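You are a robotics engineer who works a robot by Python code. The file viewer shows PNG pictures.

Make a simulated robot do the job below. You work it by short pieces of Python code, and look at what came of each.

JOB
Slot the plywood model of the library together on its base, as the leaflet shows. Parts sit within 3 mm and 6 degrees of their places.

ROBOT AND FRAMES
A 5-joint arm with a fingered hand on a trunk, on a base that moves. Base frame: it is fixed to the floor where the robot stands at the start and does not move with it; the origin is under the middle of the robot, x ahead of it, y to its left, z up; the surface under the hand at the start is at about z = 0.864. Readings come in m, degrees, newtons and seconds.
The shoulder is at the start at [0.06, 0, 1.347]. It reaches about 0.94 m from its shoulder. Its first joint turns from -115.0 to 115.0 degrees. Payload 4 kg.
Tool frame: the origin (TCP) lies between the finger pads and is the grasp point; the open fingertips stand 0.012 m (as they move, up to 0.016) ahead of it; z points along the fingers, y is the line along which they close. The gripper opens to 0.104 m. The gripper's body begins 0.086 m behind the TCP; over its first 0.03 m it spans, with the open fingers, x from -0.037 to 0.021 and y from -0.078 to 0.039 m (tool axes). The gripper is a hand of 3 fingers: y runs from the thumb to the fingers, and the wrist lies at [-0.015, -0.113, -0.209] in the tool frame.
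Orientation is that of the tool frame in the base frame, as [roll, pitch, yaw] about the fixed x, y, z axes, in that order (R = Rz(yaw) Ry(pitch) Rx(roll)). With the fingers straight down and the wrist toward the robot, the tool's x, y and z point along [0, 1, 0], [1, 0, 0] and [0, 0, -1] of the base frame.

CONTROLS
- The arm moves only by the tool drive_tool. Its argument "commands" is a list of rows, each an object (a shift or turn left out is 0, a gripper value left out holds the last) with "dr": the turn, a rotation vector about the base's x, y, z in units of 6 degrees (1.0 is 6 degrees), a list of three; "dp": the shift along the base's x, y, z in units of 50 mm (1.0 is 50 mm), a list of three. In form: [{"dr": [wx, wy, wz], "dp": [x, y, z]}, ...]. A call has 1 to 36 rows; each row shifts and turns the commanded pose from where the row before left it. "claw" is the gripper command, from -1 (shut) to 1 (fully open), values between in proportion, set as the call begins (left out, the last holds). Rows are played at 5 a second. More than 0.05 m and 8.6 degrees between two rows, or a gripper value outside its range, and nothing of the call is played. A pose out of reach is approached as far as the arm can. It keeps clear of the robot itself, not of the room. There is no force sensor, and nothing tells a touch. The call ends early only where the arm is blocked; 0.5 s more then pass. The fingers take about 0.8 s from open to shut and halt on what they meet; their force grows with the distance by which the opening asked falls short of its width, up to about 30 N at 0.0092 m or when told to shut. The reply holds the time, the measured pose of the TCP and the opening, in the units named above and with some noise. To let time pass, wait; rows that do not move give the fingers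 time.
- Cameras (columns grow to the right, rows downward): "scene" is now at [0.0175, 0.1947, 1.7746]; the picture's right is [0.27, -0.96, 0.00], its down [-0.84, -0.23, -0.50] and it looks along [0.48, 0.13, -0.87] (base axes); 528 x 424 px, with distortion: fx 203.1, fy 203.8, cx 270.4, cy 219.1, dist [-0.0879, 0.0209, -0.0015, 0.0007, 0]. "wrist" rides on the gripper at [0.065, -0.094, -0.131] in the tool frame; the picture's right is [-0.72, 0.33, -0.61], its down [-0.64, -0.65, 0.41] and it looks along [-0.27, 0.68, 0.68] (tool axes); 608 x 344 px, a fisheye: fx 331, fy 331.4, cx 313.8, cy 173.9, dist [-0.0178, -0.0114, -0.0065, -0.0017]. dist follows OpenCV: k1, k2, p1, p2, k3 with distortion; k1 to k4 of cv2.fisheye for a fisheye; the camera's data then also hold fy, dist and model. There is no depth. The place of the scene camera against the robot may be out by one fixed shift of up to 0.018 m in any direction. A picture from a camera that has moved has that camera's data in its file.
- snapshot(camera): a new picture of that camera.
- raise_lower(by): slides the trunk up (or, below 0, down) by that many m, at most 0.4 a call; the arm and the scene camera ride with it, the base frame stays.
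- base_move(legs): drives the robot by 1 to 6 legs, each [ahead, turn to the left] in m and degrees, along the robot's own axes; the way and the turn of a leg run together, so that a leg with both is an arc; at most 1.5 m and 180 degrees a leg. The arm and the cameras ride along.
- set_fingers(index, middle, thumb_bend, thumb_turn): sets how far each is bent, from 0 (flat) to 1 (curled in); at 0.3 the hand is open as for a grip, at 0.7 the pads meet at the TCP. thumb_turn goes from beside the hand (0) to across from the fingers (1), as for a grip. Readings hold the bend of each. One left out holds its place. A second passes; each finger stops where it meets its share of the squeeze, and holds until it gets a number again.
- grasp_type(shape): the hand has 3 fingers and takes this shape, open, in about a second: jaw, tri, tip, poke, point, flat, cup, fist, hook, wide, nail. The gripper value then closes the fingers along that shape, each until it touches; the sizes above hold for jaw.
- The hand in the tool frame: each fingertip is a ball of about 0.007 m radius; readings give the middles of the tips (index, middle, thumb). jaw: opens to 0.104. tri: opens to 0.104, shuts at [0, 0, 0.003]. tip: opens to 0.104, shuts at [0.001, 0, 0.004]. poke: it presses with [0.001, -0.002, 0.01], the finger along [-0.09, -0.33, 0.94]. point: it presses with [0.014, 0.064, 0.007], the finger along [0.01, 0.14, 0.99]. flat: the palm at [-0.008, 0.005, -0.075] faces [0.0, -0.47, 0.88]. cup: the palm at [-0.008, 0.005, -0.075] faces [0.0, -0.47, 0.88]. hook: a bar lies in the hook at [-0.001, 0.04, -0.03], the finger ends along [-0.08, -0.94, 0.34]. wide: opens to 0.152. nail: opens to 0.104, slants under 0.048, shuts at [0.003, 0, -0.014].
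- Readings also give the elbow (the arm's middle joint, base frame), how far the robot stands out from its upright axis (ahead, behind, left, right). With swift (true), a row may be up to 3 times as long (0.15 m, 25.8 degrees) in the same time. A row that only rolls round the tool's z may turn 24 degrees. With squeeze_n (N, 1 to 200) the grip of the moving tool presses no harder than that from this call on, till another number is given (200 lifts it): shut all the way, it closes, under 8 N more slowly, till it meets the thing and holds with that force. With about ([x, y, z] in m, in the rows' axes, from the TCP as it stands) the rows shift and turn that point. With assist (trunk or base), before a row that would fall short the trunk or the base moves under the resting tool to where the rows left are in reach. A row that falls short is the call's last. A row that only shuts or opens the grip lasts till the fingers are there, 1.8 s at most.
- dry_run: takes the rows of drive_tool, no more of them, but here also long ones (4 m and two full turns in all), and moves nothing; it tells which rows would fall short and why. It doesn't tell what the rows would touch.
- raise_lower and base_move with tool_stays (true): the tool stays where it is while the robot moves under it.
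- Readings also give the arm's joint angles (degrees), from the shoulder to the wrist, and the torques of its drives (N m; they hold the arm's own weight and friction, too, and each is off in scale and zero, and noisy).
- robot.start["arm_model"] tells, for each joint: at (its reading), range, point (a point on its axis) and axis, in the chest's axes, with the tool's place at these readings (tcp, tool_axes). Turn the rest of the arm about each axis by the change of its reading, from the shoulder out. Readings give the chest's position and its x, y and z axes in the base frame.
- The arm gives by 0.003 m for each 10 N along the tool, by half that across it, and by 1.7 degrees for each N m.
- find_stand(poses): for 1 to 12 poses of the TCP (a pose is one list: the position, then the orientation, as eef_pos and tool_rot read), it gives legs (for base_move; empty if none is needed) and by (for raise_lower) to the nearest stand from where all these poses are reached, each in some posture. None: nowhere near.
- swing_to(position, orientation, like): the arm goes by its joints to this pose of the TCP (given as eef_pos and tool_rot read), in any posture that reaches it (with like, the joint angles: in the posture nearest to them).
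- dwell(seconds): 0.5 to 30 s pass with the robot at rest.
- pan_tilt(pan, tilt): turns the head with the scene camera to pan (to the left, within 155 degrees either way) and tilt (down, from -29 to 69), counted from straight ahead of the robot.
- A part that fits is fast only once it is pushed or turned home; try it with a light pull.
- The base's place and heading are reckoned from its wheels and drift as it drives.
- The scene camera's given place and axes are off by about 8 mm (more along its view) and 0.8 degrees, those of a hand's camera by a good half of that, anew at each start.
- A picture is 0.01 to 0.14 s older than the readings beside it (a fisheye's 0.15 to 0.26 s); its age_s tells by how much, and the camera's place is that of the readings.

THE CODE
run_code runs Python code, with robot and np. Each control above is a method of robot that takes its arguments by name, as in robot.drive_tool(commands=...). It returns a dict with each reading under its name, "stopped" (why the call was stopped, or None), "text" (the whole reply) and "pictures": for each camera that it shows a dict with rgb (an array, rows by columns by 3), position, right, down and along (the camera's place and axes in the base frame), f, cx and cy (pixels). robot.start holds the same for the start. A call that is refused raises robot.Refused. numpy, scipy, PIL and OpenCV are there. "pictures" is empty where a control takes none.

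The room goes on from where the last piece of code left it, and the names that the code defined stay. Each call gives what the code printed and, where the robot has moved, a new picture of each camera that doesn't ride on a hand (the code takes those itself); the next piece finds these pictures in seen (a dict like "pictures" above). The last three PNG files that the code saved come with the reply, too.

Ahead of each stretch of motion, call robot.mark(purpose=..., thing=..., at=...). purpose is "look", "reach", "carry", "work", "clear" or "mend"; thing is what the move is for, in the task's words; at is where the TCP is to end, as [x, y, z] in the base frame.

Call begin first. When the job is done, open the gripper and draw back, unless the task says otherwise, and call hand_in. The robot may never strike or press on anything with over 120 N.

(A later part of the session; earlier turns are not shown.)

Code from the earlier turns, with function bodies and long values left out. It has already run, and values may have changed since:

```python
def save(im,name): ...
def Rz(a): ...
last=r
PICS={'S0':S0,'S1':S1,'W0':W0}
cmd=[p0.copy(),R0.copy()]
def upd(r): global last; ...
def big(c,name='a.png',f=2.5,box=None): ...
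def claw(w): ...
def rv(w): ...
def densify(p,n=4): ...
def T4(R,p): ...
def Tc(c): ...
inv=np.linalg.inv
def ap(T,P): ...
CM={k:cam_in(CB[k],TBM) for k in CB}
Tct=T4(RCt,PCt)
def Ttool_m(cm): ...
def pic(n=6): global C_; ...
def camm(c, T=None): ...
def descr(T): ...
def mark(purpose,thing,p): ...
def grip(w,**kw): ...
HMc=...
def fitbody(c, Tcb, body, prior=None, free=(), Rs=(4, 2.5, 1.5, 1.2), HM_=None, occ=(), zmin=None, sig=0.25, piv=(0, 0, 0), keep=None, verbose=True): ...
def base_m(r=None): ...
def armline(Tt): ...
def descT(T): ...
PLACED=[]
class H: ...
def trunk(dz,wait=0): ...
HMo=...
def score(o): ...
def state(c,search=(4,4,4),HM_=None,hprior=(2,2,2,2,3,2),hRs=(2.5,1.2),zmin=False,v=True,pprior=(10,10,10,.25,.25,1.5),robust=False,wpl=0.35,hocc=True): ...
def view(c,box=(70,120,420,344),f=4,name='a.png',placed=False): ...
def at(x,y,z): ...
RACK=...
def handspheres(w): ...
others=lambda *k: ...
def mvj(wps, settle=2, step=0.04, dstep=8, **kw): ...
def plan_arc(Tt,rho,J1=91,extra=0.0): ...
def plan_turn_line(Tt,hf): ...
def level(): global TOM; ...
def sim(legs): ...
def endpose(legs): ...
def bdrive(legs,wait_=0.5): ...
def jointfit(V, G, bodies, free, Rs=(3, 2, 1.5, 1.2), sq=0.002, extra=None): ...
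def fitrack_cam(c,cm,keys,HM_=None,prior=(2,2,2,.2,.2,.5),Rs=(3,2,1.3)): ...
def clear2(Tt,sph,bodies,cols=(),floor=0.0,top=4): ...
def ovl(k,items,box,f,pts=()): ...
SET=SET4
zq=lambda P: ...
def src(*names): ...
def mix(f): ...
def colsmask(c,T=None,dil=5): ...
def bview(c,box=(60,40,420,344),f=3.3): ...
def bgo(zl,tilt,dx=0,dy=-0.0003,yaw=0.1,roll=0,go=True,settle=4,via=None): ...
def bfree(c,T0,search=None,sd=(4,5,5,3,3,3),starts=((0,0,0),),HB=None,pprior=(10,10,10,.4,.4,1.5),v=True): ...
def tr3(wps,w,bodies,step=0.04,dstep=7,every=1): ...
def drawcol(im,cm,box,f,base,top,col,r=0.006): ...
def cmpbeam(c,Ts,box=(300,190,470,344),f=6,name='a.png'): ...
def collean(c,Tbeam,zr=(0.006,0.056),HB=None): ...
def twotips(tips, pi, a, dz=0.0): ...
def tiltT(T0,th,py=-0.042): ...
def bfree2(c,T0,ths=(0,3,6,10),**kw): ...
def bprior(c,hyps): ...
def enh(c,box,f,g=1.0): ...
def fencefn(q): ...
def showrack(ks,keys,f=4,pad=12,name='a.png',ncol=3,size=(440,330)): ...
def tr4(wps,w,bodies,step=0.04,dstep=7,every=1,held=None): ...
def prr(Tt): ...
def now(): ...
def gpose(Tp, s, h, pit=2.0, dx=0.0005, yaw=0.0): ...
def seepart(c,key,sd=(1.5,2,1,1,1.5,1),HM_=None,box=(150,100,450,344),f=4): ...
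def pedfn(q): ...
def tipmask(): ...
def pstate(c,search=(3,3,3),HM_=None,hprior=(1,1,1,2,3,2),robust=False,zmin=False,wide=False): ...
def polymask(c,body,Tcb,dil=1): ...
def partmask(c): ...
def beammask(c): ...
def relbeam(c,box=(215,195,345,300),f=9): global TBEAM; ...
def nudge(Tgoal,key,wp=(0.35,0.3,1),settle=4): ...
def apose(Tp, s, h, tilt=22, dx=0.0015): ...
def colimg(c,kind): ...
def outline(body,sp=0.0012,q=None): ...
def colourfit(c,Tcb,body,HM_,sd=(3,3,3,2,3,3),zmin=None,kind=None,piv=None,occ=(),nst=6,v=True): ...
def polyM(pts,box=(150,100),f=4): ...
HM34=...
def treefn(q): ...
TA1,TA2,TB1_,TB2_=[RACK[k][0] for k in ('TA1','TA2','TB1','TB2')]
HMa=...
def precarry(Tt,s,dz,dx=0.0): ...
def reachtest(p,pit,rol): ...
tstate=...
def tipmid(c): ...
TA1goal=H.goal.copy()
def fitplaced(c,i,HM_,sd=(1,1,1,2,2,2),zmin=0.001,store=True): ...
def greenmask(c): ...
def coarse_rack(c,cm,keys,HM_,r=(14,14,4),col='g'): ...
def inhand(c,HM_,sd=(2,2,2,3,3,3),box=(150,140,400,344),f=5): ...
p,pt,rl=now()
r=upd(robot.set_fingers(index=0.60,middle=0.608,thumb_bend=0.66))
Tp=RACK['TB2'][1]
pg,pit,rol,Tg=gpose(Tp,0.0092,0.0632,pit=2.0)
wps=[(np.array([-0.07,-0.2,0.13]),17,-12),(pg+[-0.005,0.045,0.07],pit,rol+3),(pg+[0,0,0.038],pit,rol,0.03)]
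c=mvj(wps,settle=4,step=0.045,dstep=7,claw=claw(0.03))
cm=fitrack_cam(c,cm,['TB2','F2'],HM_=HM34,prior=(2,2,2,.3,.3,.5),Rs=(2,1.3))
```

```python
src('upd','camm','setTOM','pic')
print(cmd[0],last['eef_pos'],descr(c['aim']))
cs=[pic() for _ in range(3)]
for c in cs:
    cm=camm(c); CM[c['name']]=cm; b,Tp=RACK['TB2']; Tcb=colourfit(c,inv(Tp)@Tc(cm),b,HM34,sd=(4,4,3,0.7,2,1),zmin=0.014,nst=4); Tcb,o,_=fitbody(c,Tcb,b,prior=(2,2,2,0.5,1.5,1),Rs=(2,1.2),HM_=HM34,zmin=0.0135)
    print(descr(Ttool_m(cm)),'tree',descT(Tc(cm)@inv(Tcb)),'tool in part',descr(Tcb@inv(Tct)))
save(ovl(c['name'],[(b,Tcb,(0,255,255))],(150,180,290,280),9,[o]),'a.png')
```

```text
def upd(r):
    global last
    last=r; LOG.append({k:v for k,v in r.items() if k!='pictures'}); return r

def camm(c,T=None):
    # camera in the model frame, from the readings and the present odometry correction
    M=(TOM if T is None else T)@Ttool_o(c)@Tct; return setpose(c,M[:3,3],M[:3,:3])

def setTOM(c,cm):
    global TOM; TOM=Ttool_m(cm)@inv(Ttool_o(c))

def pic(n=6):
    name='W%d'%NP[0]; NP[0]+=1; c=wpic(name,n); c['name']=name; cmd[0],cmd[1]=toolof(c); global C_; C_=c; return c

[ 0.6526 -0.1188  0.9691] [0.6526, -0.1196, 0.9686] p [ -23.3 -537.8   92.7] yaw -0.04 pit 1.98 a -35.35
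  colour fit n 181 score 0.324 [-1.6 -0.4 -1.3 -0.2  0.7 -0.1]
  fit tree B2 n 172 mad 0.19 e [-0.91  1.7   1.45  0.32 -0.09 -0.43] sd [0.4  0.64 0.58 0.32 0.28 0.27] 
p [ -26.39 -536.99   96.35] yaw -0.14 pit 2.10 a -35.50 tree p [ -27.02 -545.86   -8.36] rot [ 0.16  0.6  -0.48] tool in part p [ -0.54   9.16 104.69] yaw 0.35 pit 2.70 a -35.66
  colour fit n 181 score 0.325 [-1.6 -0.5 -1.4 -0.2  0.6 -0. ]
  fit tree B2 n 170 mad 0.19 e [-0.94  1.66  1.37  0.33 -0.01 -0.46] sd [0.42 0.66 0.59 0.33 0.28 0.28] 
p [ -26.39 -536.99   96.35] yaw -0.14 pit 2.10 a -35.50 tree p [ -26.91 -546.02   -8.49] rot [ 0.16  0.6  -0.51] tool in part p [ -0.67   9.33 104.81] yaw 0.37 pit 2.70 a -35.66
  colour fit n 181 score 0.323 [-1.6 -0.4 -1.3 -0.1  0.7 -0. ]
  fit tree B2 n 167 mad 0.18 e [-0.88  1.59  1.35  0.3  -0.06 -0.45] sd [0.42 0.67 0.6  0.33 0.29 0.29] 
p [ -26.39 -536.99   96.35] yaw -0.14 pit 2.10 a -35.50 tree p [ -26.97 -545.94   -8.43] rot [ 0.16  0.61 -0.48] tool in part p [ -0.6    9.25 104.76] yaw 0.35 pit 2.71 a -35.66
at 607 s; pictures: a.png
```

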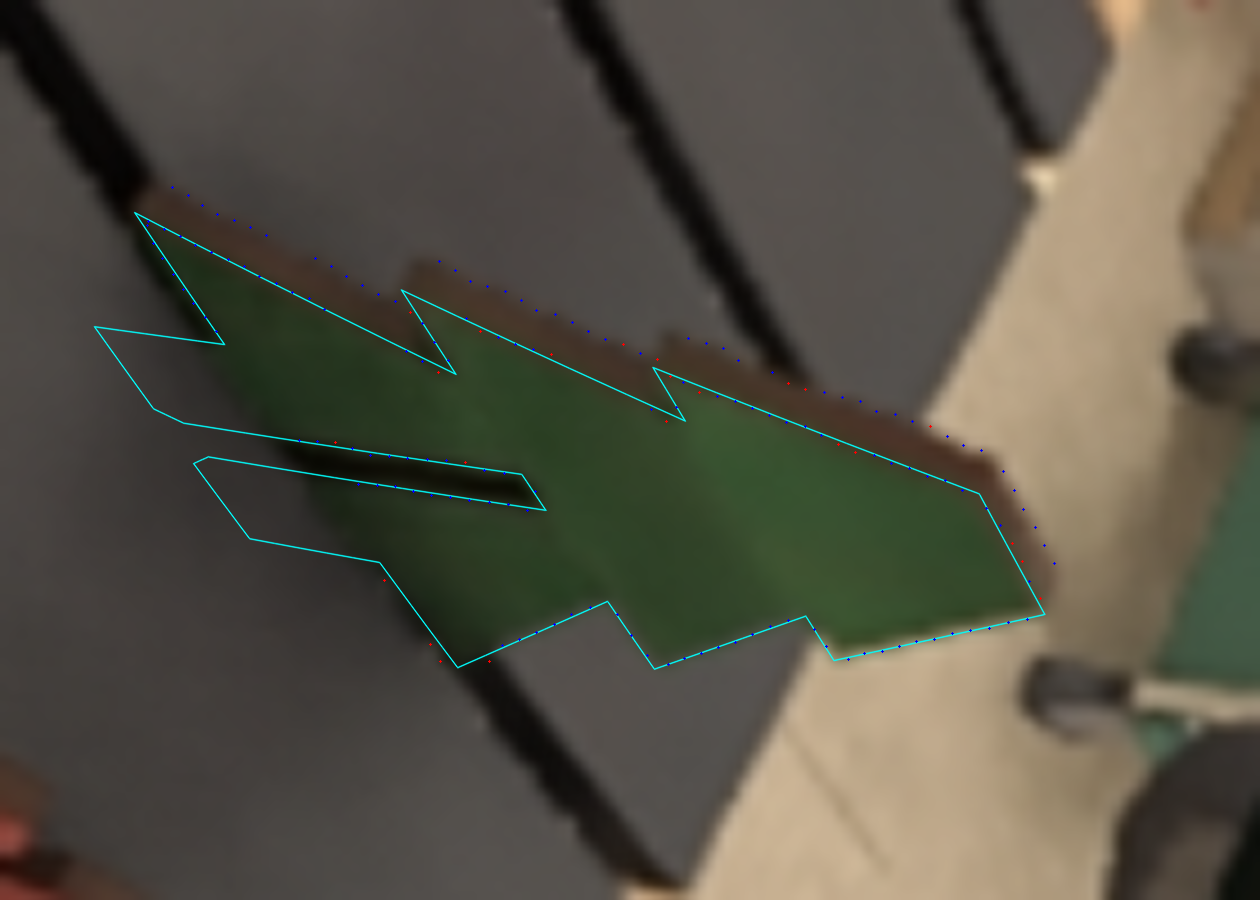

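```python
RACK['TB2']=(b,Tc(cm)@inv(Tcb)); c=trunk(-41.6,0.5)
def seepart2(c,key,HM_,sd=(1.5,1.5,1.5,0.7,1.5,1),box=(150,140,400,344),f=5,zmin=0.005):
    cm=camm(c); CM[c['name']]=cm; b,Tp=RACK[key]; Tcb=colourfit(c,inv(Tp)@Tc(cm),b,HM_,sd=sd,zmin=zmin-Tp[2,3],nst=3,v=False); Tcb,o,_=fitbody(c,Tcb,b,prior=(1.5,1.5,1.5,0.7,1.5,1.2),Rs=(2,1.2),HM_=HM_,zmin=zmin-Tp[2,3])
    T=Tc(cm)@inv(Tcb); RACK[key]=(b,T); Tt=Tcb@inv(Tct); print('  ',b.name,descT(T)); print('  tips in part',(ap(Tt,np.array(c['r']['fingertips']))*1e3).round(1).tolist(),'tool',descr(Tt)); save(ovl(c['name'],[(b,Tcb,(0,255,255))],box,f,[o]),'a.png'); return T
T=seepart2(c,'TB2',HM34)
```

```text
W296 t 608.8   trunk -41.6 read -43.7 dJ [ 0.  -0.2  0.2  0.1  0. ] tq [-0.42, -19.14, -2.33, -0.92, 0.08]
  fit tree B2 n 159 mad 0.30 e [-2.21  3.28  1.65  0.02 -0.11 -0.47] sd [0.28 0.52 0.34 0.31 0.31 0.25] 
   tree B2 p [ -28.97 -542.19   -7.21] rot [ 0.06  0.67 -0.3 ]
  tips in part [[26.3, 6.7, 56.4], [26.0, -6.7, 65.2], [-19.3, 2.8, 58.2]] tool p [ 3.53  4.37 61.74] yaw 0.15 pit 2.66 a -35.43
at 609 s; pictures: scene, a.png
```

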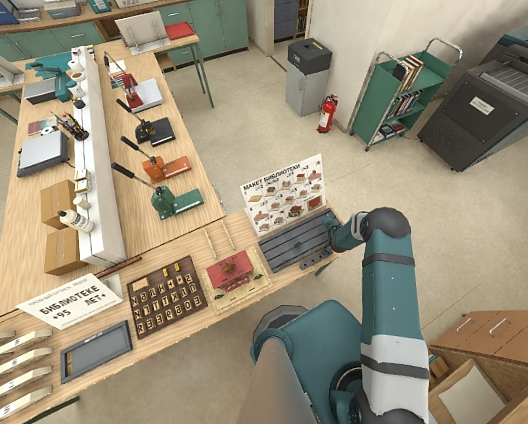

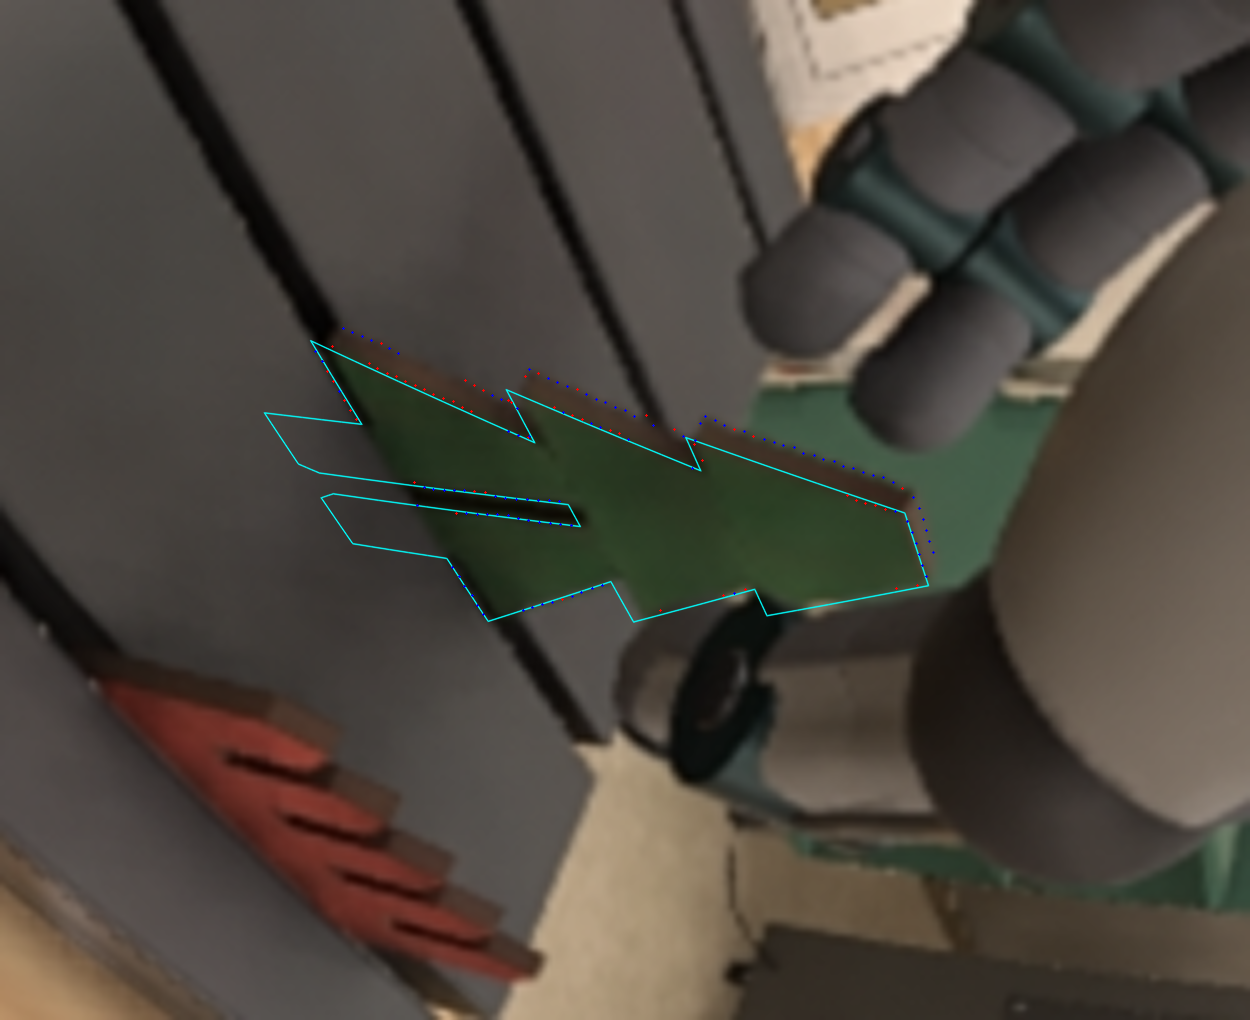

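```python
b=TB2_; c0=PICS['W295']; T1=Tc(camm(c)); T0=at(0,0,0.0416)@T1
print(descT(Tc(camm(c0))@inv(T0)), b.q)
V=[('W295',T0,'t',HM34,0.005,0.3,[]),(c['name'],T1,'t',HM34,0.005,0.0,[])]
for init in (RACK['TB2'][1],at(0.003,-0.004,-0.001)@RACK['TB2'][1]):
    out,cams,O=jointfit(V,{'t':[b,init,(4,4,3,0.7,1.5,1.2)]},[b],[],Rs=(3,2,1.5,1.2)); Tt=inv(out['t'])@T1@inv(Tct); print('   tool in part',descr(Tt))
save(np.vstack([ovl(v[0],[(b,inv(out['t'])@v[1],(0,255,255))],bx,7,[o]) for v,o,bx in zip(V,O,[(150,190,330,270),(190,195,370,275)])]),'a.png')
```

```text
p [-1.59  0.71 -0.85] rot [-0.12 -0.11  0.01] {'w0': 12.0, 'z1': 14.0, 'a1': 25.0, 'b1': 12.0, 'z2': 36.0, 'a2': 20.0, 'b2': 10.0, 'z3': 54.0, 'a3': 15.0, 'b3': 6.0, 'H': 74.0, 'sz': 36.0, 'ch': 1.2, 'w': 1.9, 'tl': 8.0, 'low': False}
[('W295', 't', 193, 0.3), ('W296', 't', 206, 0.28)]
{}
  t p [ -29.14 -541.9    -6.93] rot [ 0.21  0.66 -0.28] sd [0.4  0.53 0.29 0.25 0.21 0.19]
   tool in part p [ 3.71  4.24 61.45] yaw 0.13 pit 2.65 a -35.58
[('W295', 't', 187, 0.18), ('W296', 't', 203, 0.22)]
{}
  t p [ -25.79 -546.58   -8.92] rot [ 0.28  0.75 -0.36] sd [0.43 0.59 0.3  0.27 0.23 0.19]
   tool in part p [ 0.21  8.99 63.37] yaw 0.22 pit 2.74 a -35.65
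at 609 s; pictures: a.png
```

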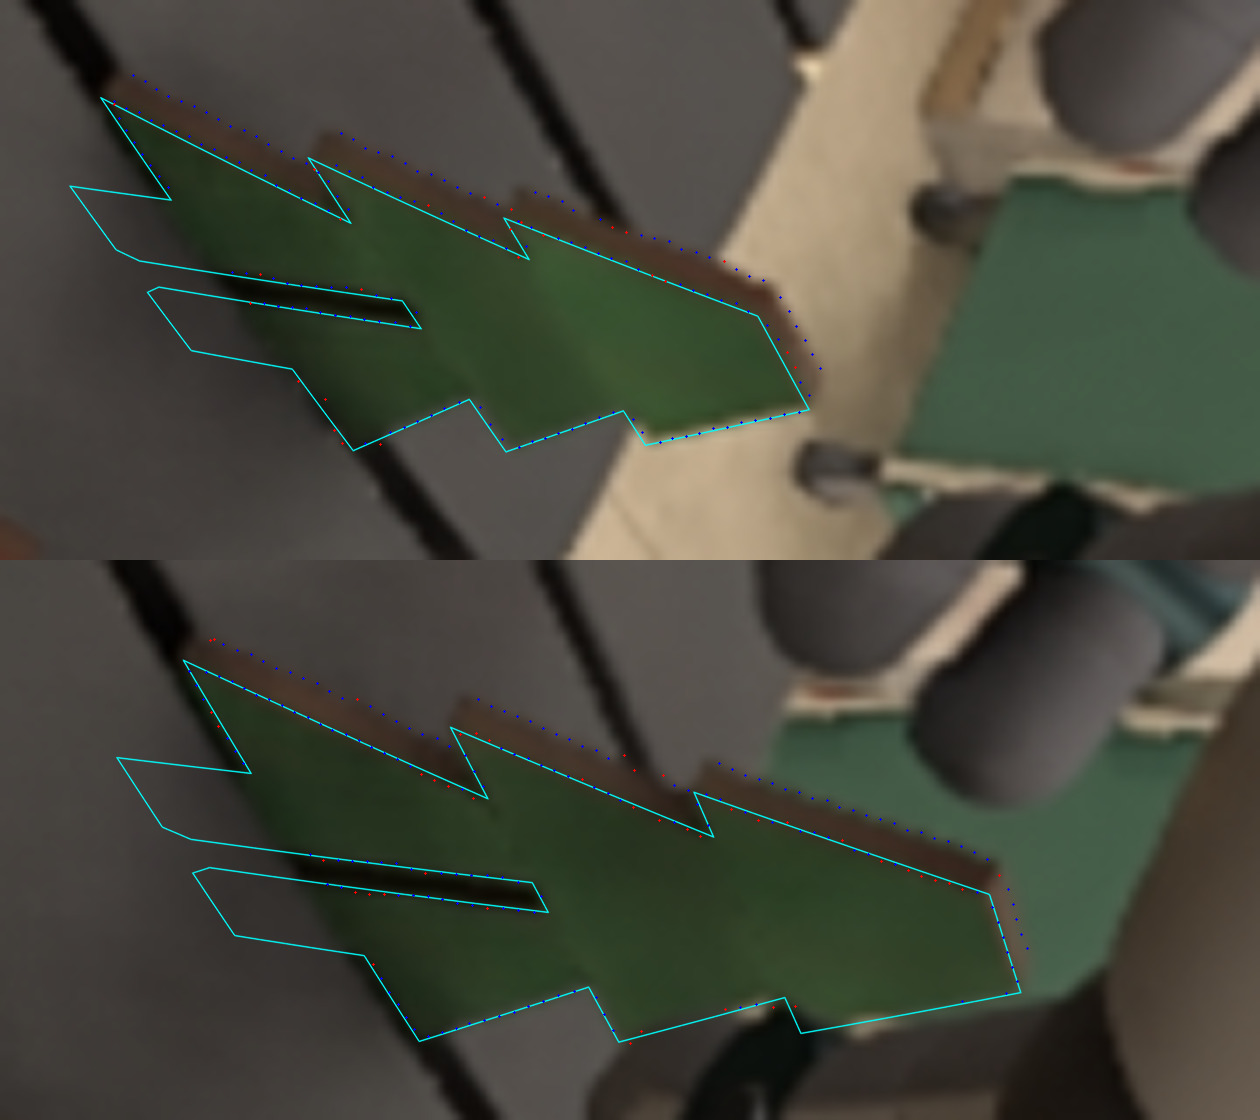

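```python
RACK['TB2']=(b,out['t']); c=grip(None,n=3,squeeze_n=16); r=upd(robot.dwell(seconds=0.5)); c=pic()
cm=camm(c); Tcb=inv(out['t'])@T1; save(ovl(c['name'],[(b,Tcb,(0,255,255))],(170,150,420,320),5),'b.png')
Tcb,o,_=fitbody(c,Tcb,b,prior=(1,1,1,1,2,2),Rs=(3,2,1.2),HM_=HMc,zmin=0.0135,piv=(0,0,0.012)); Tt=Tcb@inv(Tct); print((ap(Tt,np.array(c['r']['fingertips']))*1e3).round(1).tolist(),'tool',descr(Tt))
save(ovl(c['name'],[(b,Tcb,(0,255,255))],(170,150,420,320),5,[o]),'a.png')
```

```text
W297 t 610.9  open 0.0002 [[0.0027, 0.0037, 0.0036], [-0.0108, 0.0044, 0.0017], [-0.0005, -0.0084, 0.002]] [0.7, 0.71, 0.68, 1.0] tq [-0.21, -19.44, -2.46, -0.92, 0.06]
  fit tree B2 n 74 mad 0.30 e [-0.98 -0.31  0.37  0.55  0.84 -2.37] sd [0.44 0.69 0.5  0.53 0.51 0.54] 
[[4.0, 10.1, 58.7], [4.5, 0.6, 68.1], [-8.2, 7.9, 61.1]] tool p [ 0.04  9.82 62.92] yaw 2.63 pit 3.56 a -36.22
at 611 s; pictures: scene, b.png, a.png
```

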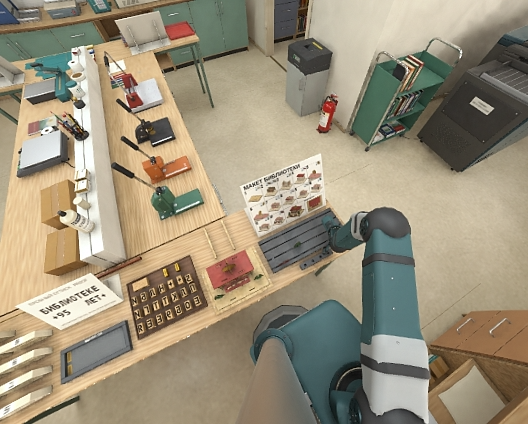

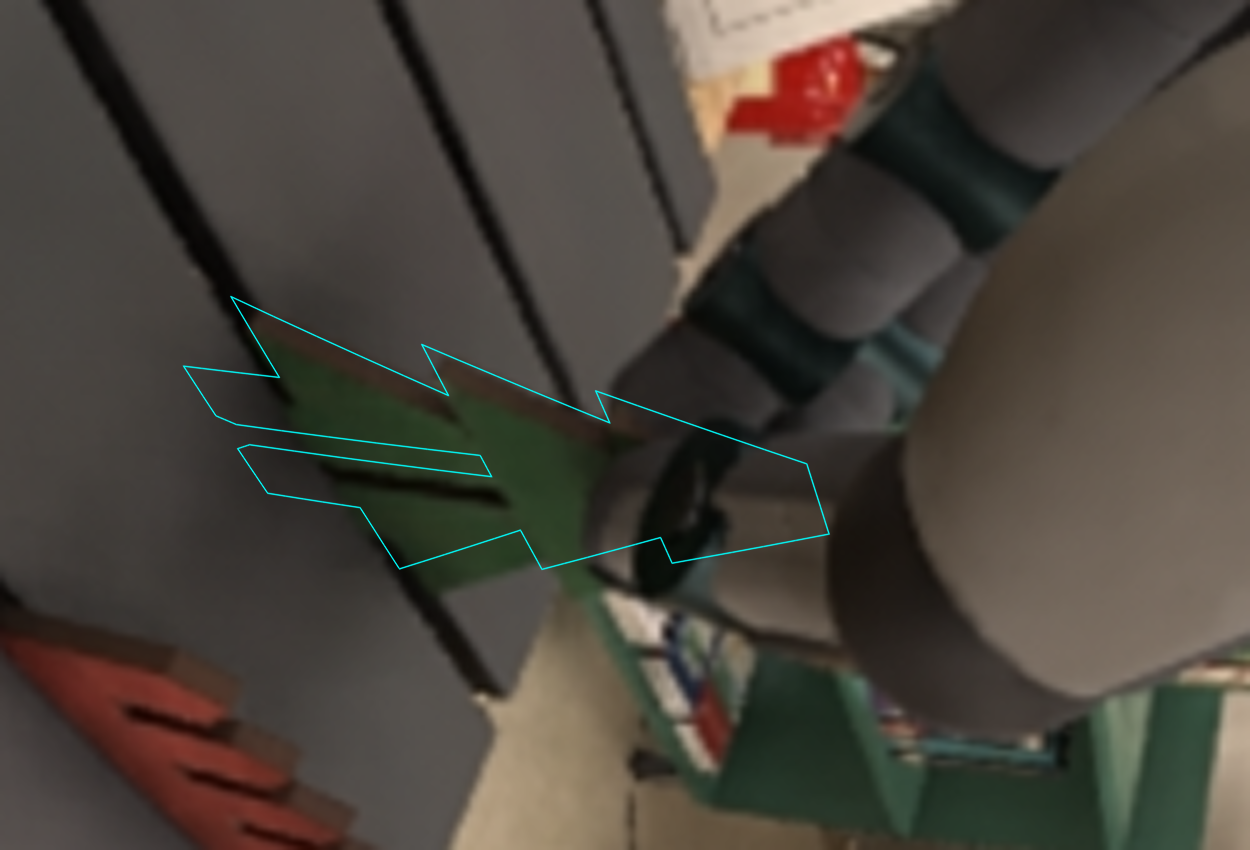

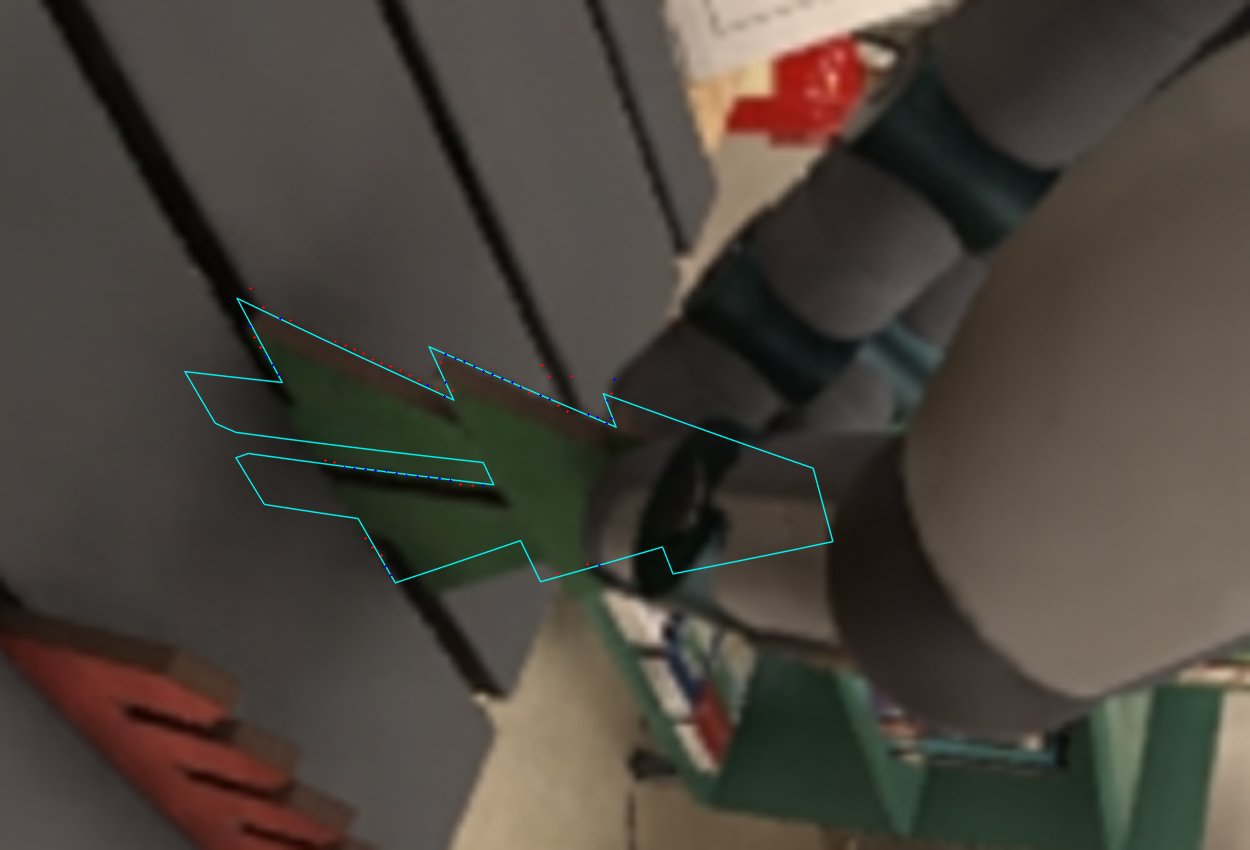

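```python
res=[]
for dy in (-2,-4,-6,-8):
  for rx in (-3,0,3):
    T0=inv(out['t']@at(0,dy*1e-3,0)@T4(rv(np.radians([rx,0,0])),[0,0,0]))@T1
    T0=colourfit(c,T0,b,HMc,sd=(1,2,1,2,2,3),zmin=0.0135,nst=1,v=False,piv=(0,0,0.012))
    Tcb,o,_=fitbody(c,T0,b,prior=(0.7,2,0.7,1.5,2,3),Rs=(2,1.2),HM_=HMc,zmin=0.0135,piv=(0,0,0.012),verbose=False); res.append((score(o),np.median(np.abs(o['r'])),len(o['r']),Tcb,o))
res.sort(key=lambda x:-x[0])
for x in res[:8]:
    Tt=x[3]@inv(Tct); print('%.1f %.2f %d'%x[:3],descT(inv(out['t'])@T1@inv(x[3])),(ap(Tt,np.array(c['r']['fingertips']))*1e3).round(1).tolist())
Tcb,o=res[0][3:]; save(ovl(c['name'],[(b,Tcb,(0,255,255))],(190,180,370,300),7,[o]),'a.png'); big(c,'b.png',7,(190,180,370,300))
```

```text
41.4 0.24 105 p [ 0.02 -5.65  1.88] rot [-3.04 -2.2  -0.45] [[6.2, 11.7, 57.7], [6.8, 1.7, 66.5], [-5.9, 9.8, 60.6]]
41.3 0.19 103 p [ 0.04 -5.69  1.89] rot [-3.3  -2.33 -0.5 ] [[6.3, 11.5, 57.7], [7.0, 1.4, 66.5], [-5.8, 9.5, 60.7]]
41.1 0.24 105 p [ 0.01 -5.65  1.86] rot [-2.9  -2.11 -0.44] [[6.1, 11.9, 57.7], [6.7, 1.9, 66.5], [-6.0, 9.9, 60.6]]
40.5 0.19 103 p [ 0.25 -6.06  1.65] rot [-3.35 -2.29 -0.59] [[6.0, 11.8, 58.0], [6.7, 1.8, 66.7], [-6.1, 9.8, 61.0]]
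40.3 0.23 104 p [ 0.26 -6.08  1.6 ] rot [-3.1  -2.14 -0.57] [[5.9, 12.1, 58.0], [6.5, 2.1, 66.8], [-6.2, 10.1, 60.9]]
40.2 0.25 104 p [ 0.25 -6.06  1.6 ] rot [-2.94 -2.06 -0.55] [[5.8, 12.2, 58.0], [6.4, 2.2, 66.8], [-6.3, 10.3, 60.9]]
39.2 0.24 104 p [ 0.5  -6.48  1.35] rot [-3.12 -2.1  -0.67] [[5.6, 12.5, 58.3], [6.2, 2.4, 67.1], [-6.5, 10.5, 61.2]]
39.1 0.23 103 p [ 0.5  -6.46  1.35] rot [-2.86 -1.98 -0.65] [[5.5, 12.7, 58.2], [6.1, 2.7, 67.1], [-6.6, 10.7, 61.2]]
at 611 s; pictures: a.png, b.png
```

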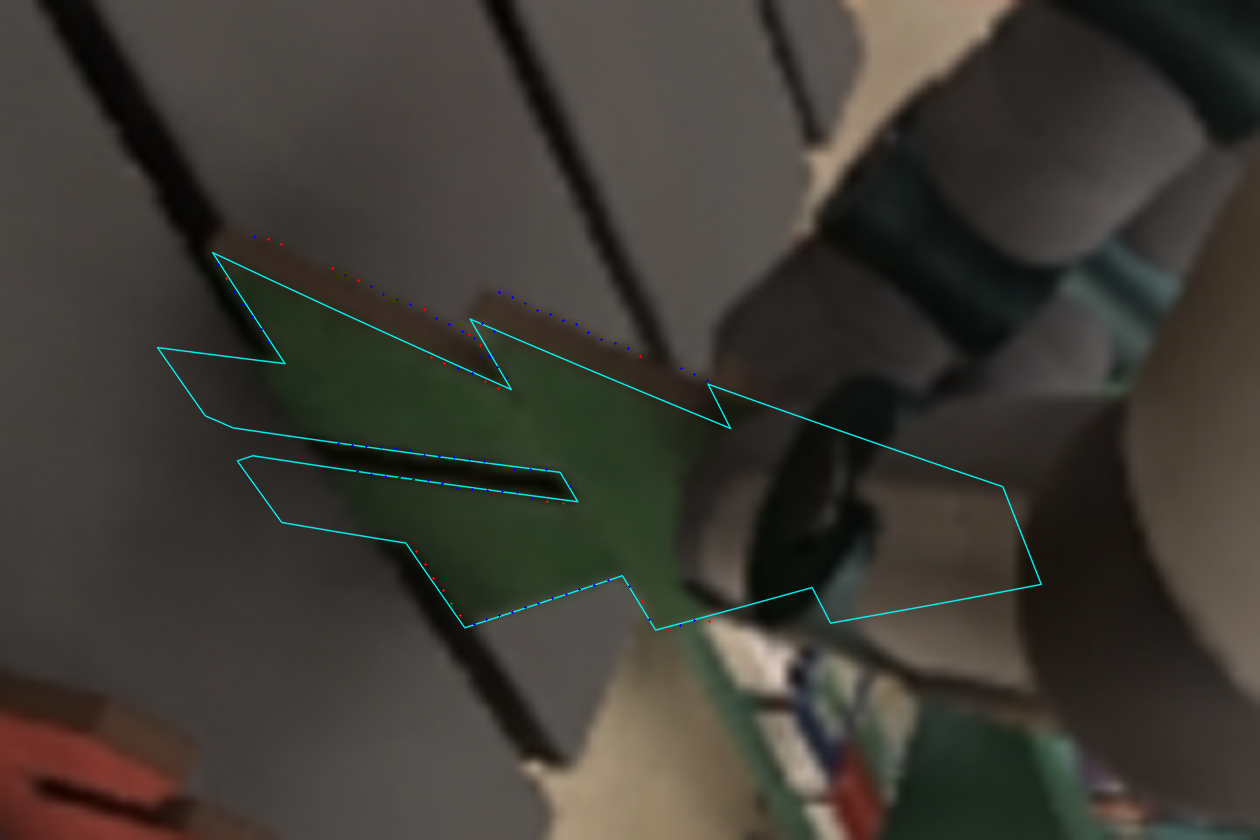

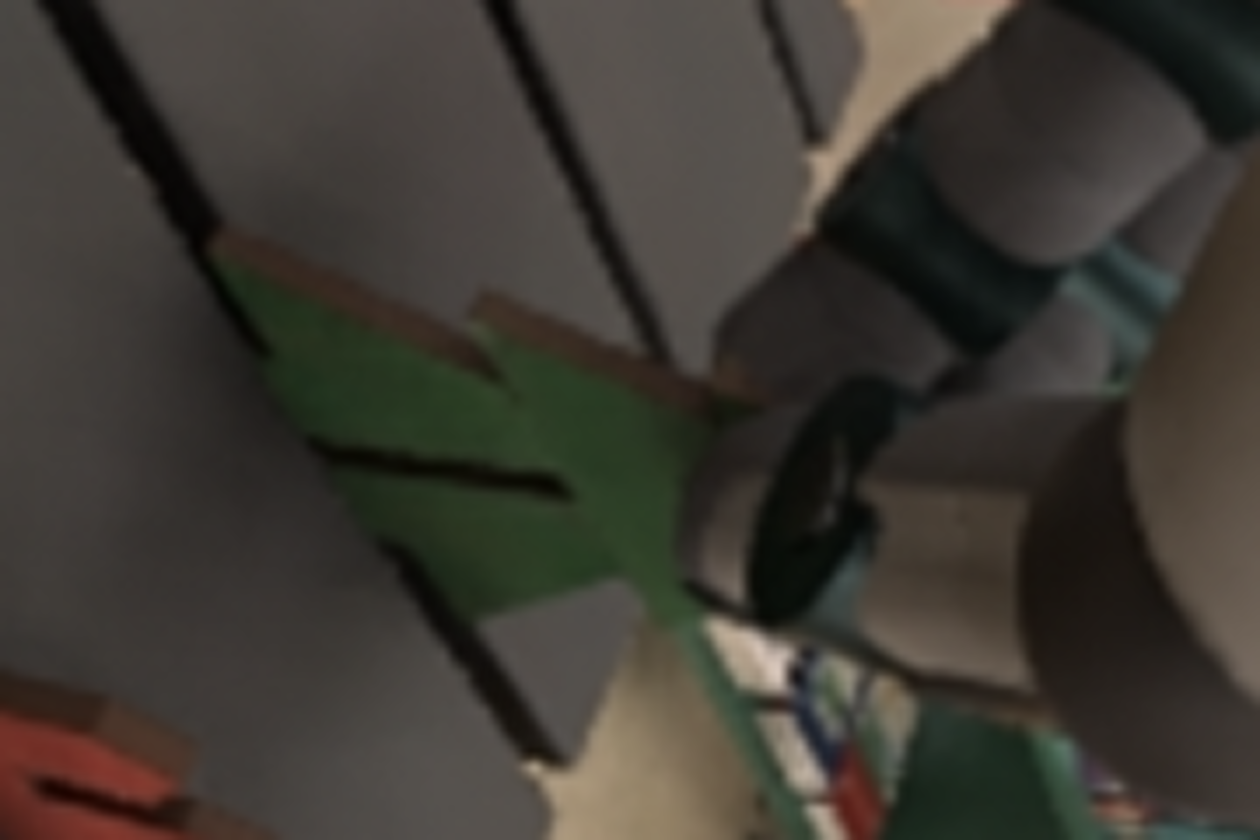

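```python
H.body=TB2_; H.Tcb=Tcb; H.goal=TA1goal@T4(Rz(90),[0,0,0]); RACK.pop('TB2'); print(last['trunk travel left (down, up)'])
mark('carry','tree B',[-0.087,0.098,0.15]); c=trunk(48,0.5); inhand(c,HMc,box=(190,180,370,300),f=7); print(c['r']['fingertips'],c['r']['bend'])
```

```text
[-0.935, 0.055]
W299 t 613.1   trunk 48 read 46.6 dJ [ 0.  -0.6  0.5  0.1  0. ] tq [-0.35, -19.1, -2.44, -0.97, 0.05]
  fit tree B2 n 198 mad 0.19 e [-0.29 -0.02  0.88  1.62  0.8   0.49] sd [0.33 0.51 0.38 0.35 0.19 0.24] 
   in hand (fwd,left,up) [-14.06  27.98 -54.77] rot xyz [34.89  7.76  8.45]
  tips in part [[8.9, 9.6, 56.2], [7.6, -2.7, 67.4], [-3.9, 6.9, 59.7]] mid 2.20
[[0.006, 0.0033, 0.0043], [-0.0105, 0.0051, 0.0022], [-0.0005, -0.0084, 0.002]] [0.7, 0.71, 0.68, 1.0]
at 613 s; pictures: scene, a.png
```

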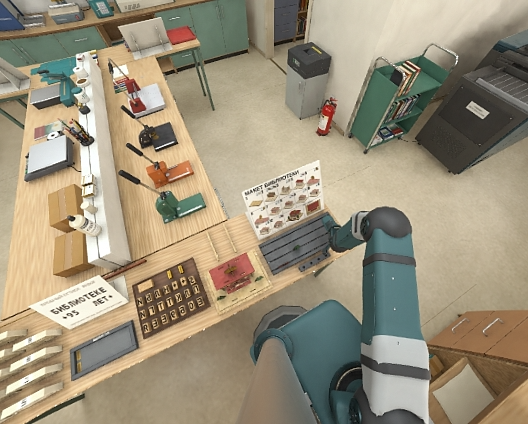

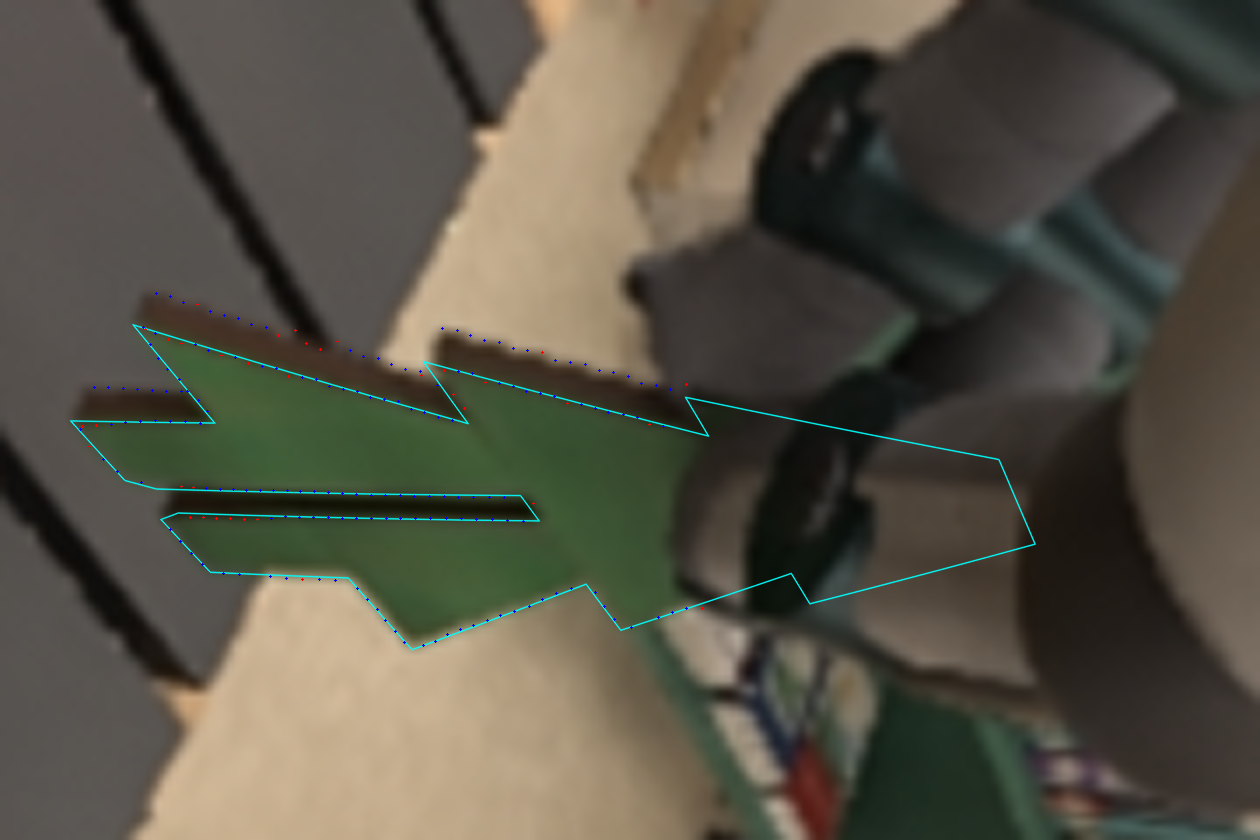

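```python
level(); H.goal=at(-0.0781,0.0981,0)@T4(Rz(90),[0,0,0]); Tt=H.goal@inv(H.Ttp); print(descr(Tt)); w,d=armline(Tt); print(w,np.degrees(np.arctan2(d[1],d[0])))
for dz in (0.016,0.02,0.04,0.08): print(dz,clear2(at(0,0,dz)@Tt,handspheres(0.0),PLACED,SET,top=3))
print(base_m(),now(),last['stands out'])
for rho,J1 in ((0.40,91),(0.45,91),(0.48,94),(0.5,94)):
    L=plan_arc(Tt,rho,J1); sim(L)
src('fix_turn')
```

```text
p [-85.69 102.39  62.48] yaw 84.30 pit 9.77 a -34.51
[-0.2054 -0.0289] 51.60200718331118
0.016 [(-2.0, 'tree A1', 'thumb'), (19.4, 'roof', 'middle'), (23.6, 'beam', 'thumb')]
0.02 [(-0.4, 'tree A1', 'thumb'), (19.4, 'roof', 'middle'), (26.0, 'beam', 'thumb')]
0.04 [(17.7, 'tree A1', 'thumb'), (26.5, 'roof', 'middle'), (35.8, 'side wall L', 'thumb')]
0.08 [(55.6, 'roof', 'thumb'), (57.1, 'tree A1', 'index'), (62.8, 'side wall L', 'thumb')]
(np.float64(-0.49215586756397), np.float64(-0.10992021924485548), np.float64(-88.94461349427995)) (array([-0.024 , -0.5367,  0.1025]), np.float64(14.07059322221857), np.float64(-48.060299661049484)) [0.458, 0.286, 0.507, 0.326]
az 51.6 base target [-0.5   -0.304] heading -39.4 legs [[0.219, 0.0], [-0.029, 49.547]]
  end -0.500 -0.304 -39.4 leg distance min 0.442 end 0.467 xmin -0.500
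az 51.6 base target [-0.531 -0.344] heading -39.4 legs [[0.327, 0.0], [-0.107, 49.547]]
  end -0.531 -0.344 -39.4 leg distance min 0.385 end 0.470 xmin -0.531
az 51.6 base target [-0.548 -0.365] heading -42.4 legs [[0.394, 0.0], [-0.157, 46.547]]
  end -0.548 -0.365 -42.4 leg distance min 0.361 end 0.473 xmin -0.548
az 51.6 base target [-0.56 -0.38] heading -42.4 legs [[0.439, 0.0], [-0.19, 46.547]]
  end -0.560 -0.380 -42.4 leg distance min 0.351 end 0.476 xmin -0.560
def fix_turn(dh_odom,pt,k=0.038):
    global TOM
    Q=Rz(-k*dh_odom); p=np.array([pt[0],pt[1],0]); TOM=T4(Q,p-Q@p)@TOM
at 613 s; pictures: none, as the robot has not moved
```

```python
def base_T(b): return T4(Rz(b[2]),[b[0],b[1],0])
def prepose(Tt,L,dz,back=0.0):
    e=endpose(L); w,d=armline(Tt); Tn=base_T(base_m())@inv(base_T(e))@at(-d[0]*back,-d[1]*back,dz)@Tt; pt,rl=prr(Tn); return Tn,pt,rl
def sweep(Tn,L,w,bodies,held=True):
    x,y,h=base_m(); B0=inv(base_T((x,y,h))); R=[]; o=densify(H.body.geo()[0]) if held else None
    for s,t in L:
        for k in range(30):
            h2=h+t/30; m=np.radians((h+h2)/2); x+=s/30*np.cos(m); y+=s/30*np.sin(m); h=h2; T=base_T((x,y,h))@B0@Tn; a=clear2(T,handspheres(w),bodies,SET,top=1)[0]
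            if held: P=np.c_[np.zeros(len(o)),o]; a=min(a,clear2(T@H.Ttp,(P,np.full(len(P),0.0015),['part']*len(P)),bodies,SET,top=1)[0])
            Q=ap(T,handspheres(w)[0]); R.append((a,(0.113+0.585*Q[:,2]-Q[:,0]).min()))
    print('  sweep',min(r[0] for r in R),'leaflet %.3f'%min(r[1] for r in R))
L=plan_turn_line(Tt,-39.5); L=[[0,0],[0,0]]
w,d=armline(Tt); x,y,h=base_m(); f=np.array([np.cos(np.radians(h)),np.sin(np.radians(h))]); hf=-39.5
s,rho=np.linalg.solve(np.c_[f,d],w-np.array([x,y])-0.06*np.array([np.cos(np.radians(hf)),np.sin(np.radians(hf))])); L=[[s,0],[0,hf-h]]; print(L,rho); sim(L)
Tn,pt,rl=prepose(Tt,L,0.168); print(descr(Tn),pt,rl); sweep(Tn,L,0.0,others())
p0,pt0,rl0=now(); pn=Tn[:3,3]
wps=[(p0+[0.0,0.03,0.05],pt0,rl0),((p0+pn)/2+[0.015,0,0.04],(pt0+pt)/2,(rl0+rl)/2),(pn,pt,rl)]
rows=tr4(wps,0.0,others(),held=H.body,every=2)
```

```text
turn 49.4 travel 0.1145 wrist radial 0.245 az 51.6
[[np.float64(0.18009392391350595), 0], [0, np.float64(49.44461349427995)]] 0.3817818955506805
  end -0.489 -0.290 -39.5 leg distance min 0.468 end 0.468 xmin -0.492
p [  68.08 -161.11  230.48] yaw 34.86 pit 9.77 a -34.51 19.87951118556863 -41.81234774902224
  sweep (27.2, 'dome B', 'part') leaflet 0.164
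0 p [ -23.96 -521.72  127.55] yaw 1.07 pit 2.12 a -35.38 wd 0.515 [(92.5, 'fence 2', 'thumb')] [(45.7, 'fence 2', 'part')]
2 p [ -11.75 -475.16  163.34] yaw 5.18 pit 2.88 a -35.34 wd 0.481 [(136.9, 'fence 2', 'thumb')] [(87.7, 'fence 2', 'part')]
4 p [  12.65 -412.04  184.93] yaw 11.17 pit 4.40 a -35.21 wd 0.460 [(130.5, 'tree B1', 'index')] [(91.1, 'tree B1', 'part')]
6 p [  37.06 -348.92  206.52] yaw 17.29 pit 5.93 a -35.05 wd 0.447 [(140.1, 'tree B1', 'thumb')] [(92.1, 'tree B1', 'part')]
8 p [  49.47 -273.79  216.1 ] yaw 24.32 pit 7.46 a -34.86 wd 0.435 [(161.5, 'tree B1', 'thumb')] [(120.2, 'tree B1', 'part')]
10 p [  61.87 -198.67  225.69] yaw 31.40 pit 9.00 a -34.64 wd 0.432 [(159.3, 'roof', 'index')] [(127.2, 'roof', 'part')]
11 p [  68.08 -161.11  230.48] yaw 34.86 pit 9.77 a -34.51 wd 0.434 [(145.8, 'roof', 'index')] [(103.8, 'roof', 'part')]
every row is in reach
at 613 s; pictures: scene
```

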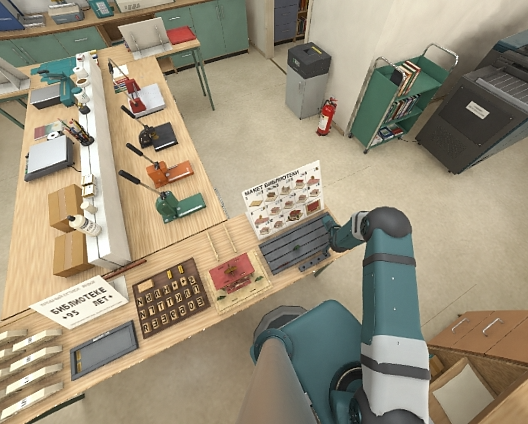

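```python
mark('carry','tree B',Tt[:3,3]+[0,0,0.085]); c=mvj(wps,settle=0,dstep=7); c=bdrive([[L[0][0],0],[0,L[1][1]/0.962]])
big(c,'a.png',2); CM[c['name']]=camm(c); view(c,box=(0,60,400,344),f=3.3,name='b.png',placed=True)
```

```text
W300 t 616.0   open 0.0002 J [-90.9, 58.7, 115.7, -51.1, -41.9]
W301 t 620.5   base [ -0.4922  -0.1091 -88.9446] -> [ -0.4906  -0.2935 -36.548 ]
at 620 s; pictures: scene, a.png, b.png
```

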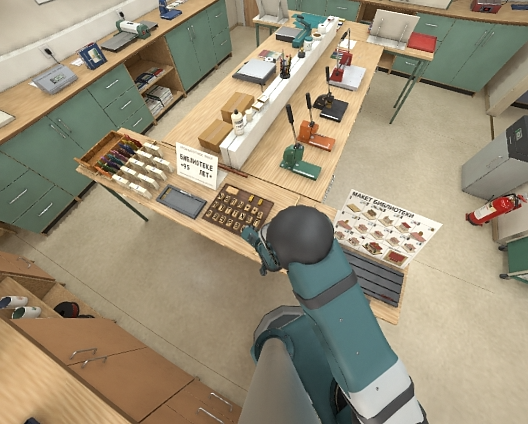

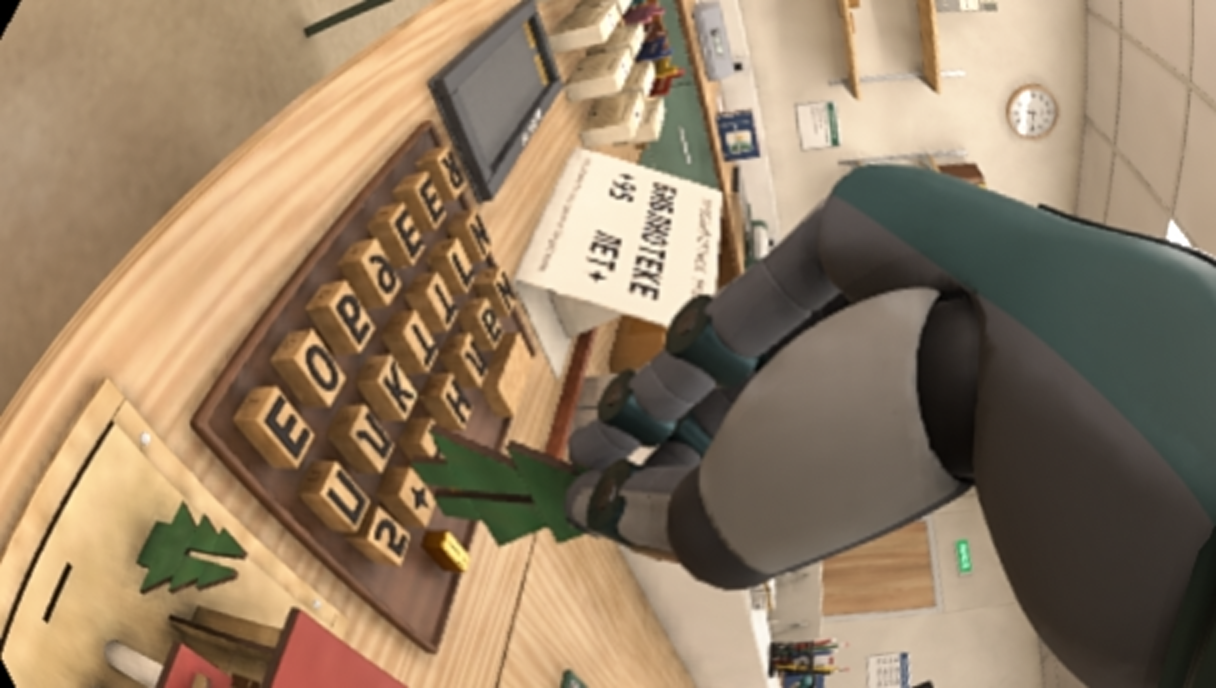

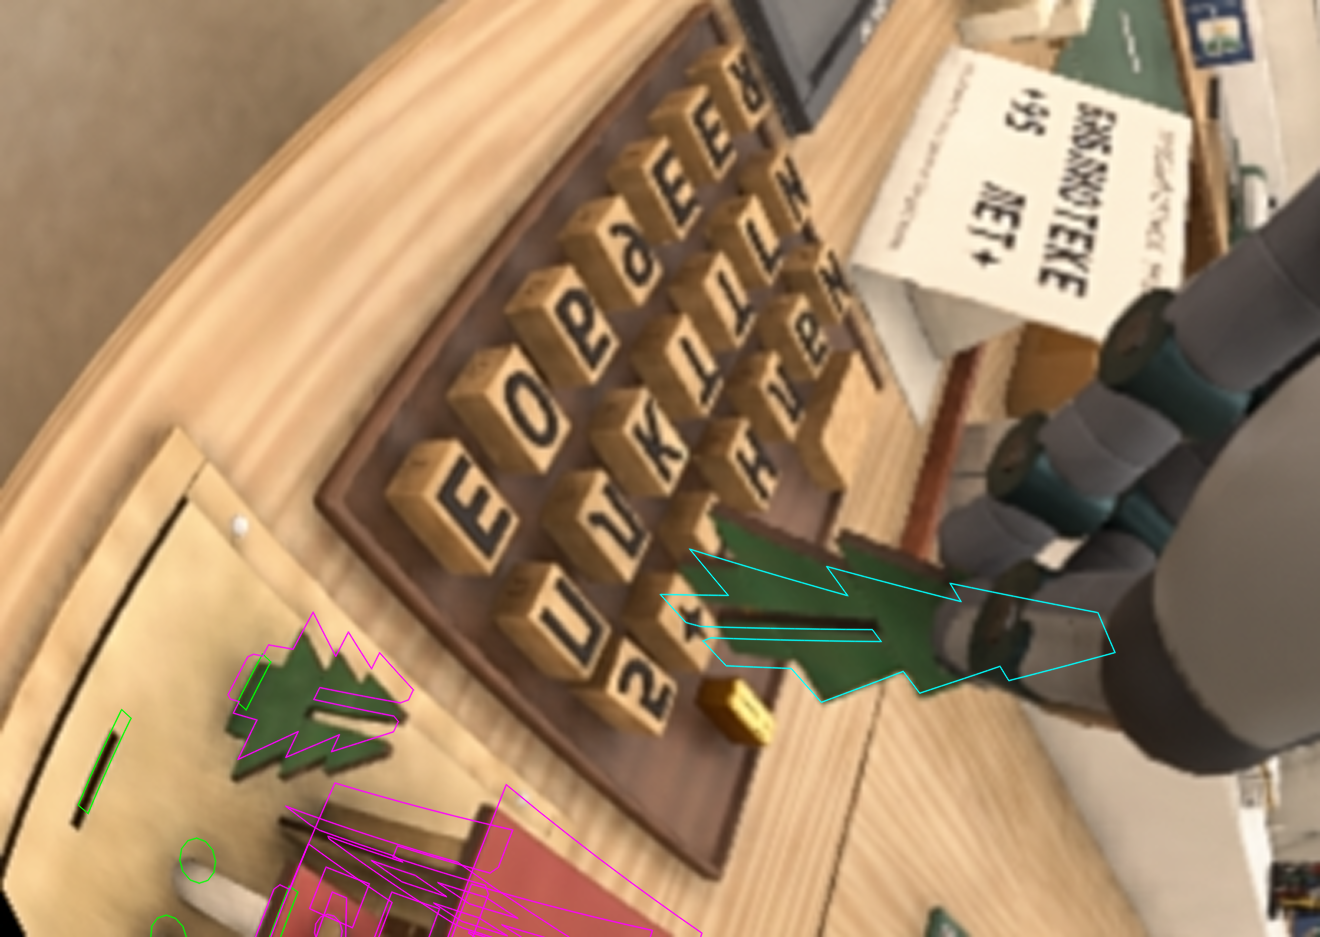

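```python
TB2_.piv=(0,0.005,0.06); TB1_.piv=(0,0.005,0.06)
inhand(c,HMc,sd=(2,2,2,4,8,8),box=(190,130,370,250),f=7); print(c['r']['fingertips'],c['r']['bend'])
tstate(c,HMc,wide=True); tipmid(c); view(c,box=(0,120,360,344),f=3.7,name='b.png',placed=True)
```

```text
fit tree B2 n 218 mad 0.19 e [-0.53  1.15  0.26 -0.46  0.46 -1.02] sd [0.33 0.39 0.29 0.27 0.2  0.22] 
   in hand (fwd,left,up) [ -9.83  28.07 -54.5 ] rot xyz [33.49  5.64 -1.8 ]
  tips in part [[7.7, 10.5, 55.4], [8.7, -3.5, 66.7], [-4.2, 6.6, 58.2]] mid 1.98
[[0.0062, 0.0031, 0.0036], [-0.0117, 0.0042, 0.002], [0.0014, -0.0088, 0.0022]] [0.7, 0.71, 0.68, 1.0]
  wide 205 192 -1.0 [-1.5 -7.5  0. ]
  base [ -0.4906  -0.2935 -36.548 ] -> [ -0.4903  -0.2887 -36.5252]
  fit tree B2 n 218 mad 0.20 e [-0.25  0.53  0.37  0.21  0.77 -0.9 ] sd [0.32 0.38 0.3  0.27 0.2  0.22] 
  scene plate:39/0.04 front wall:31/0.13 side wall L:62/0.13 roof:58/0.24 beam:31/0.19 pediment:1/0.58 tree A1:114/0.30 e [-2.29 -0.59  2.08 -0.3   0.24 -0.09] sd [0.29 0.3  0.74 0.22 0.21 0.17]
  tool p [-109.89  121.37  230.86] yaw 87.51 pit 10.09 a -34.98  vis-read [-0.8 -0.8  0.1]
   in hand (fwd,left,up) [ -9.97  28.17 -54.2 ] rot xyz [33.36  5.49 -1.79]
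   PART vs goal p [-23.78  23.72 169.49] rot [ 5.42 -1.41 -5.92]
  tips in part [[8.0, 10.1, 55.2], [9.0, -3.9, 66.5], [-3.9, 6.2, 58.0]] mid 2.30
at 620 s; pictures: a.png, b.png
```

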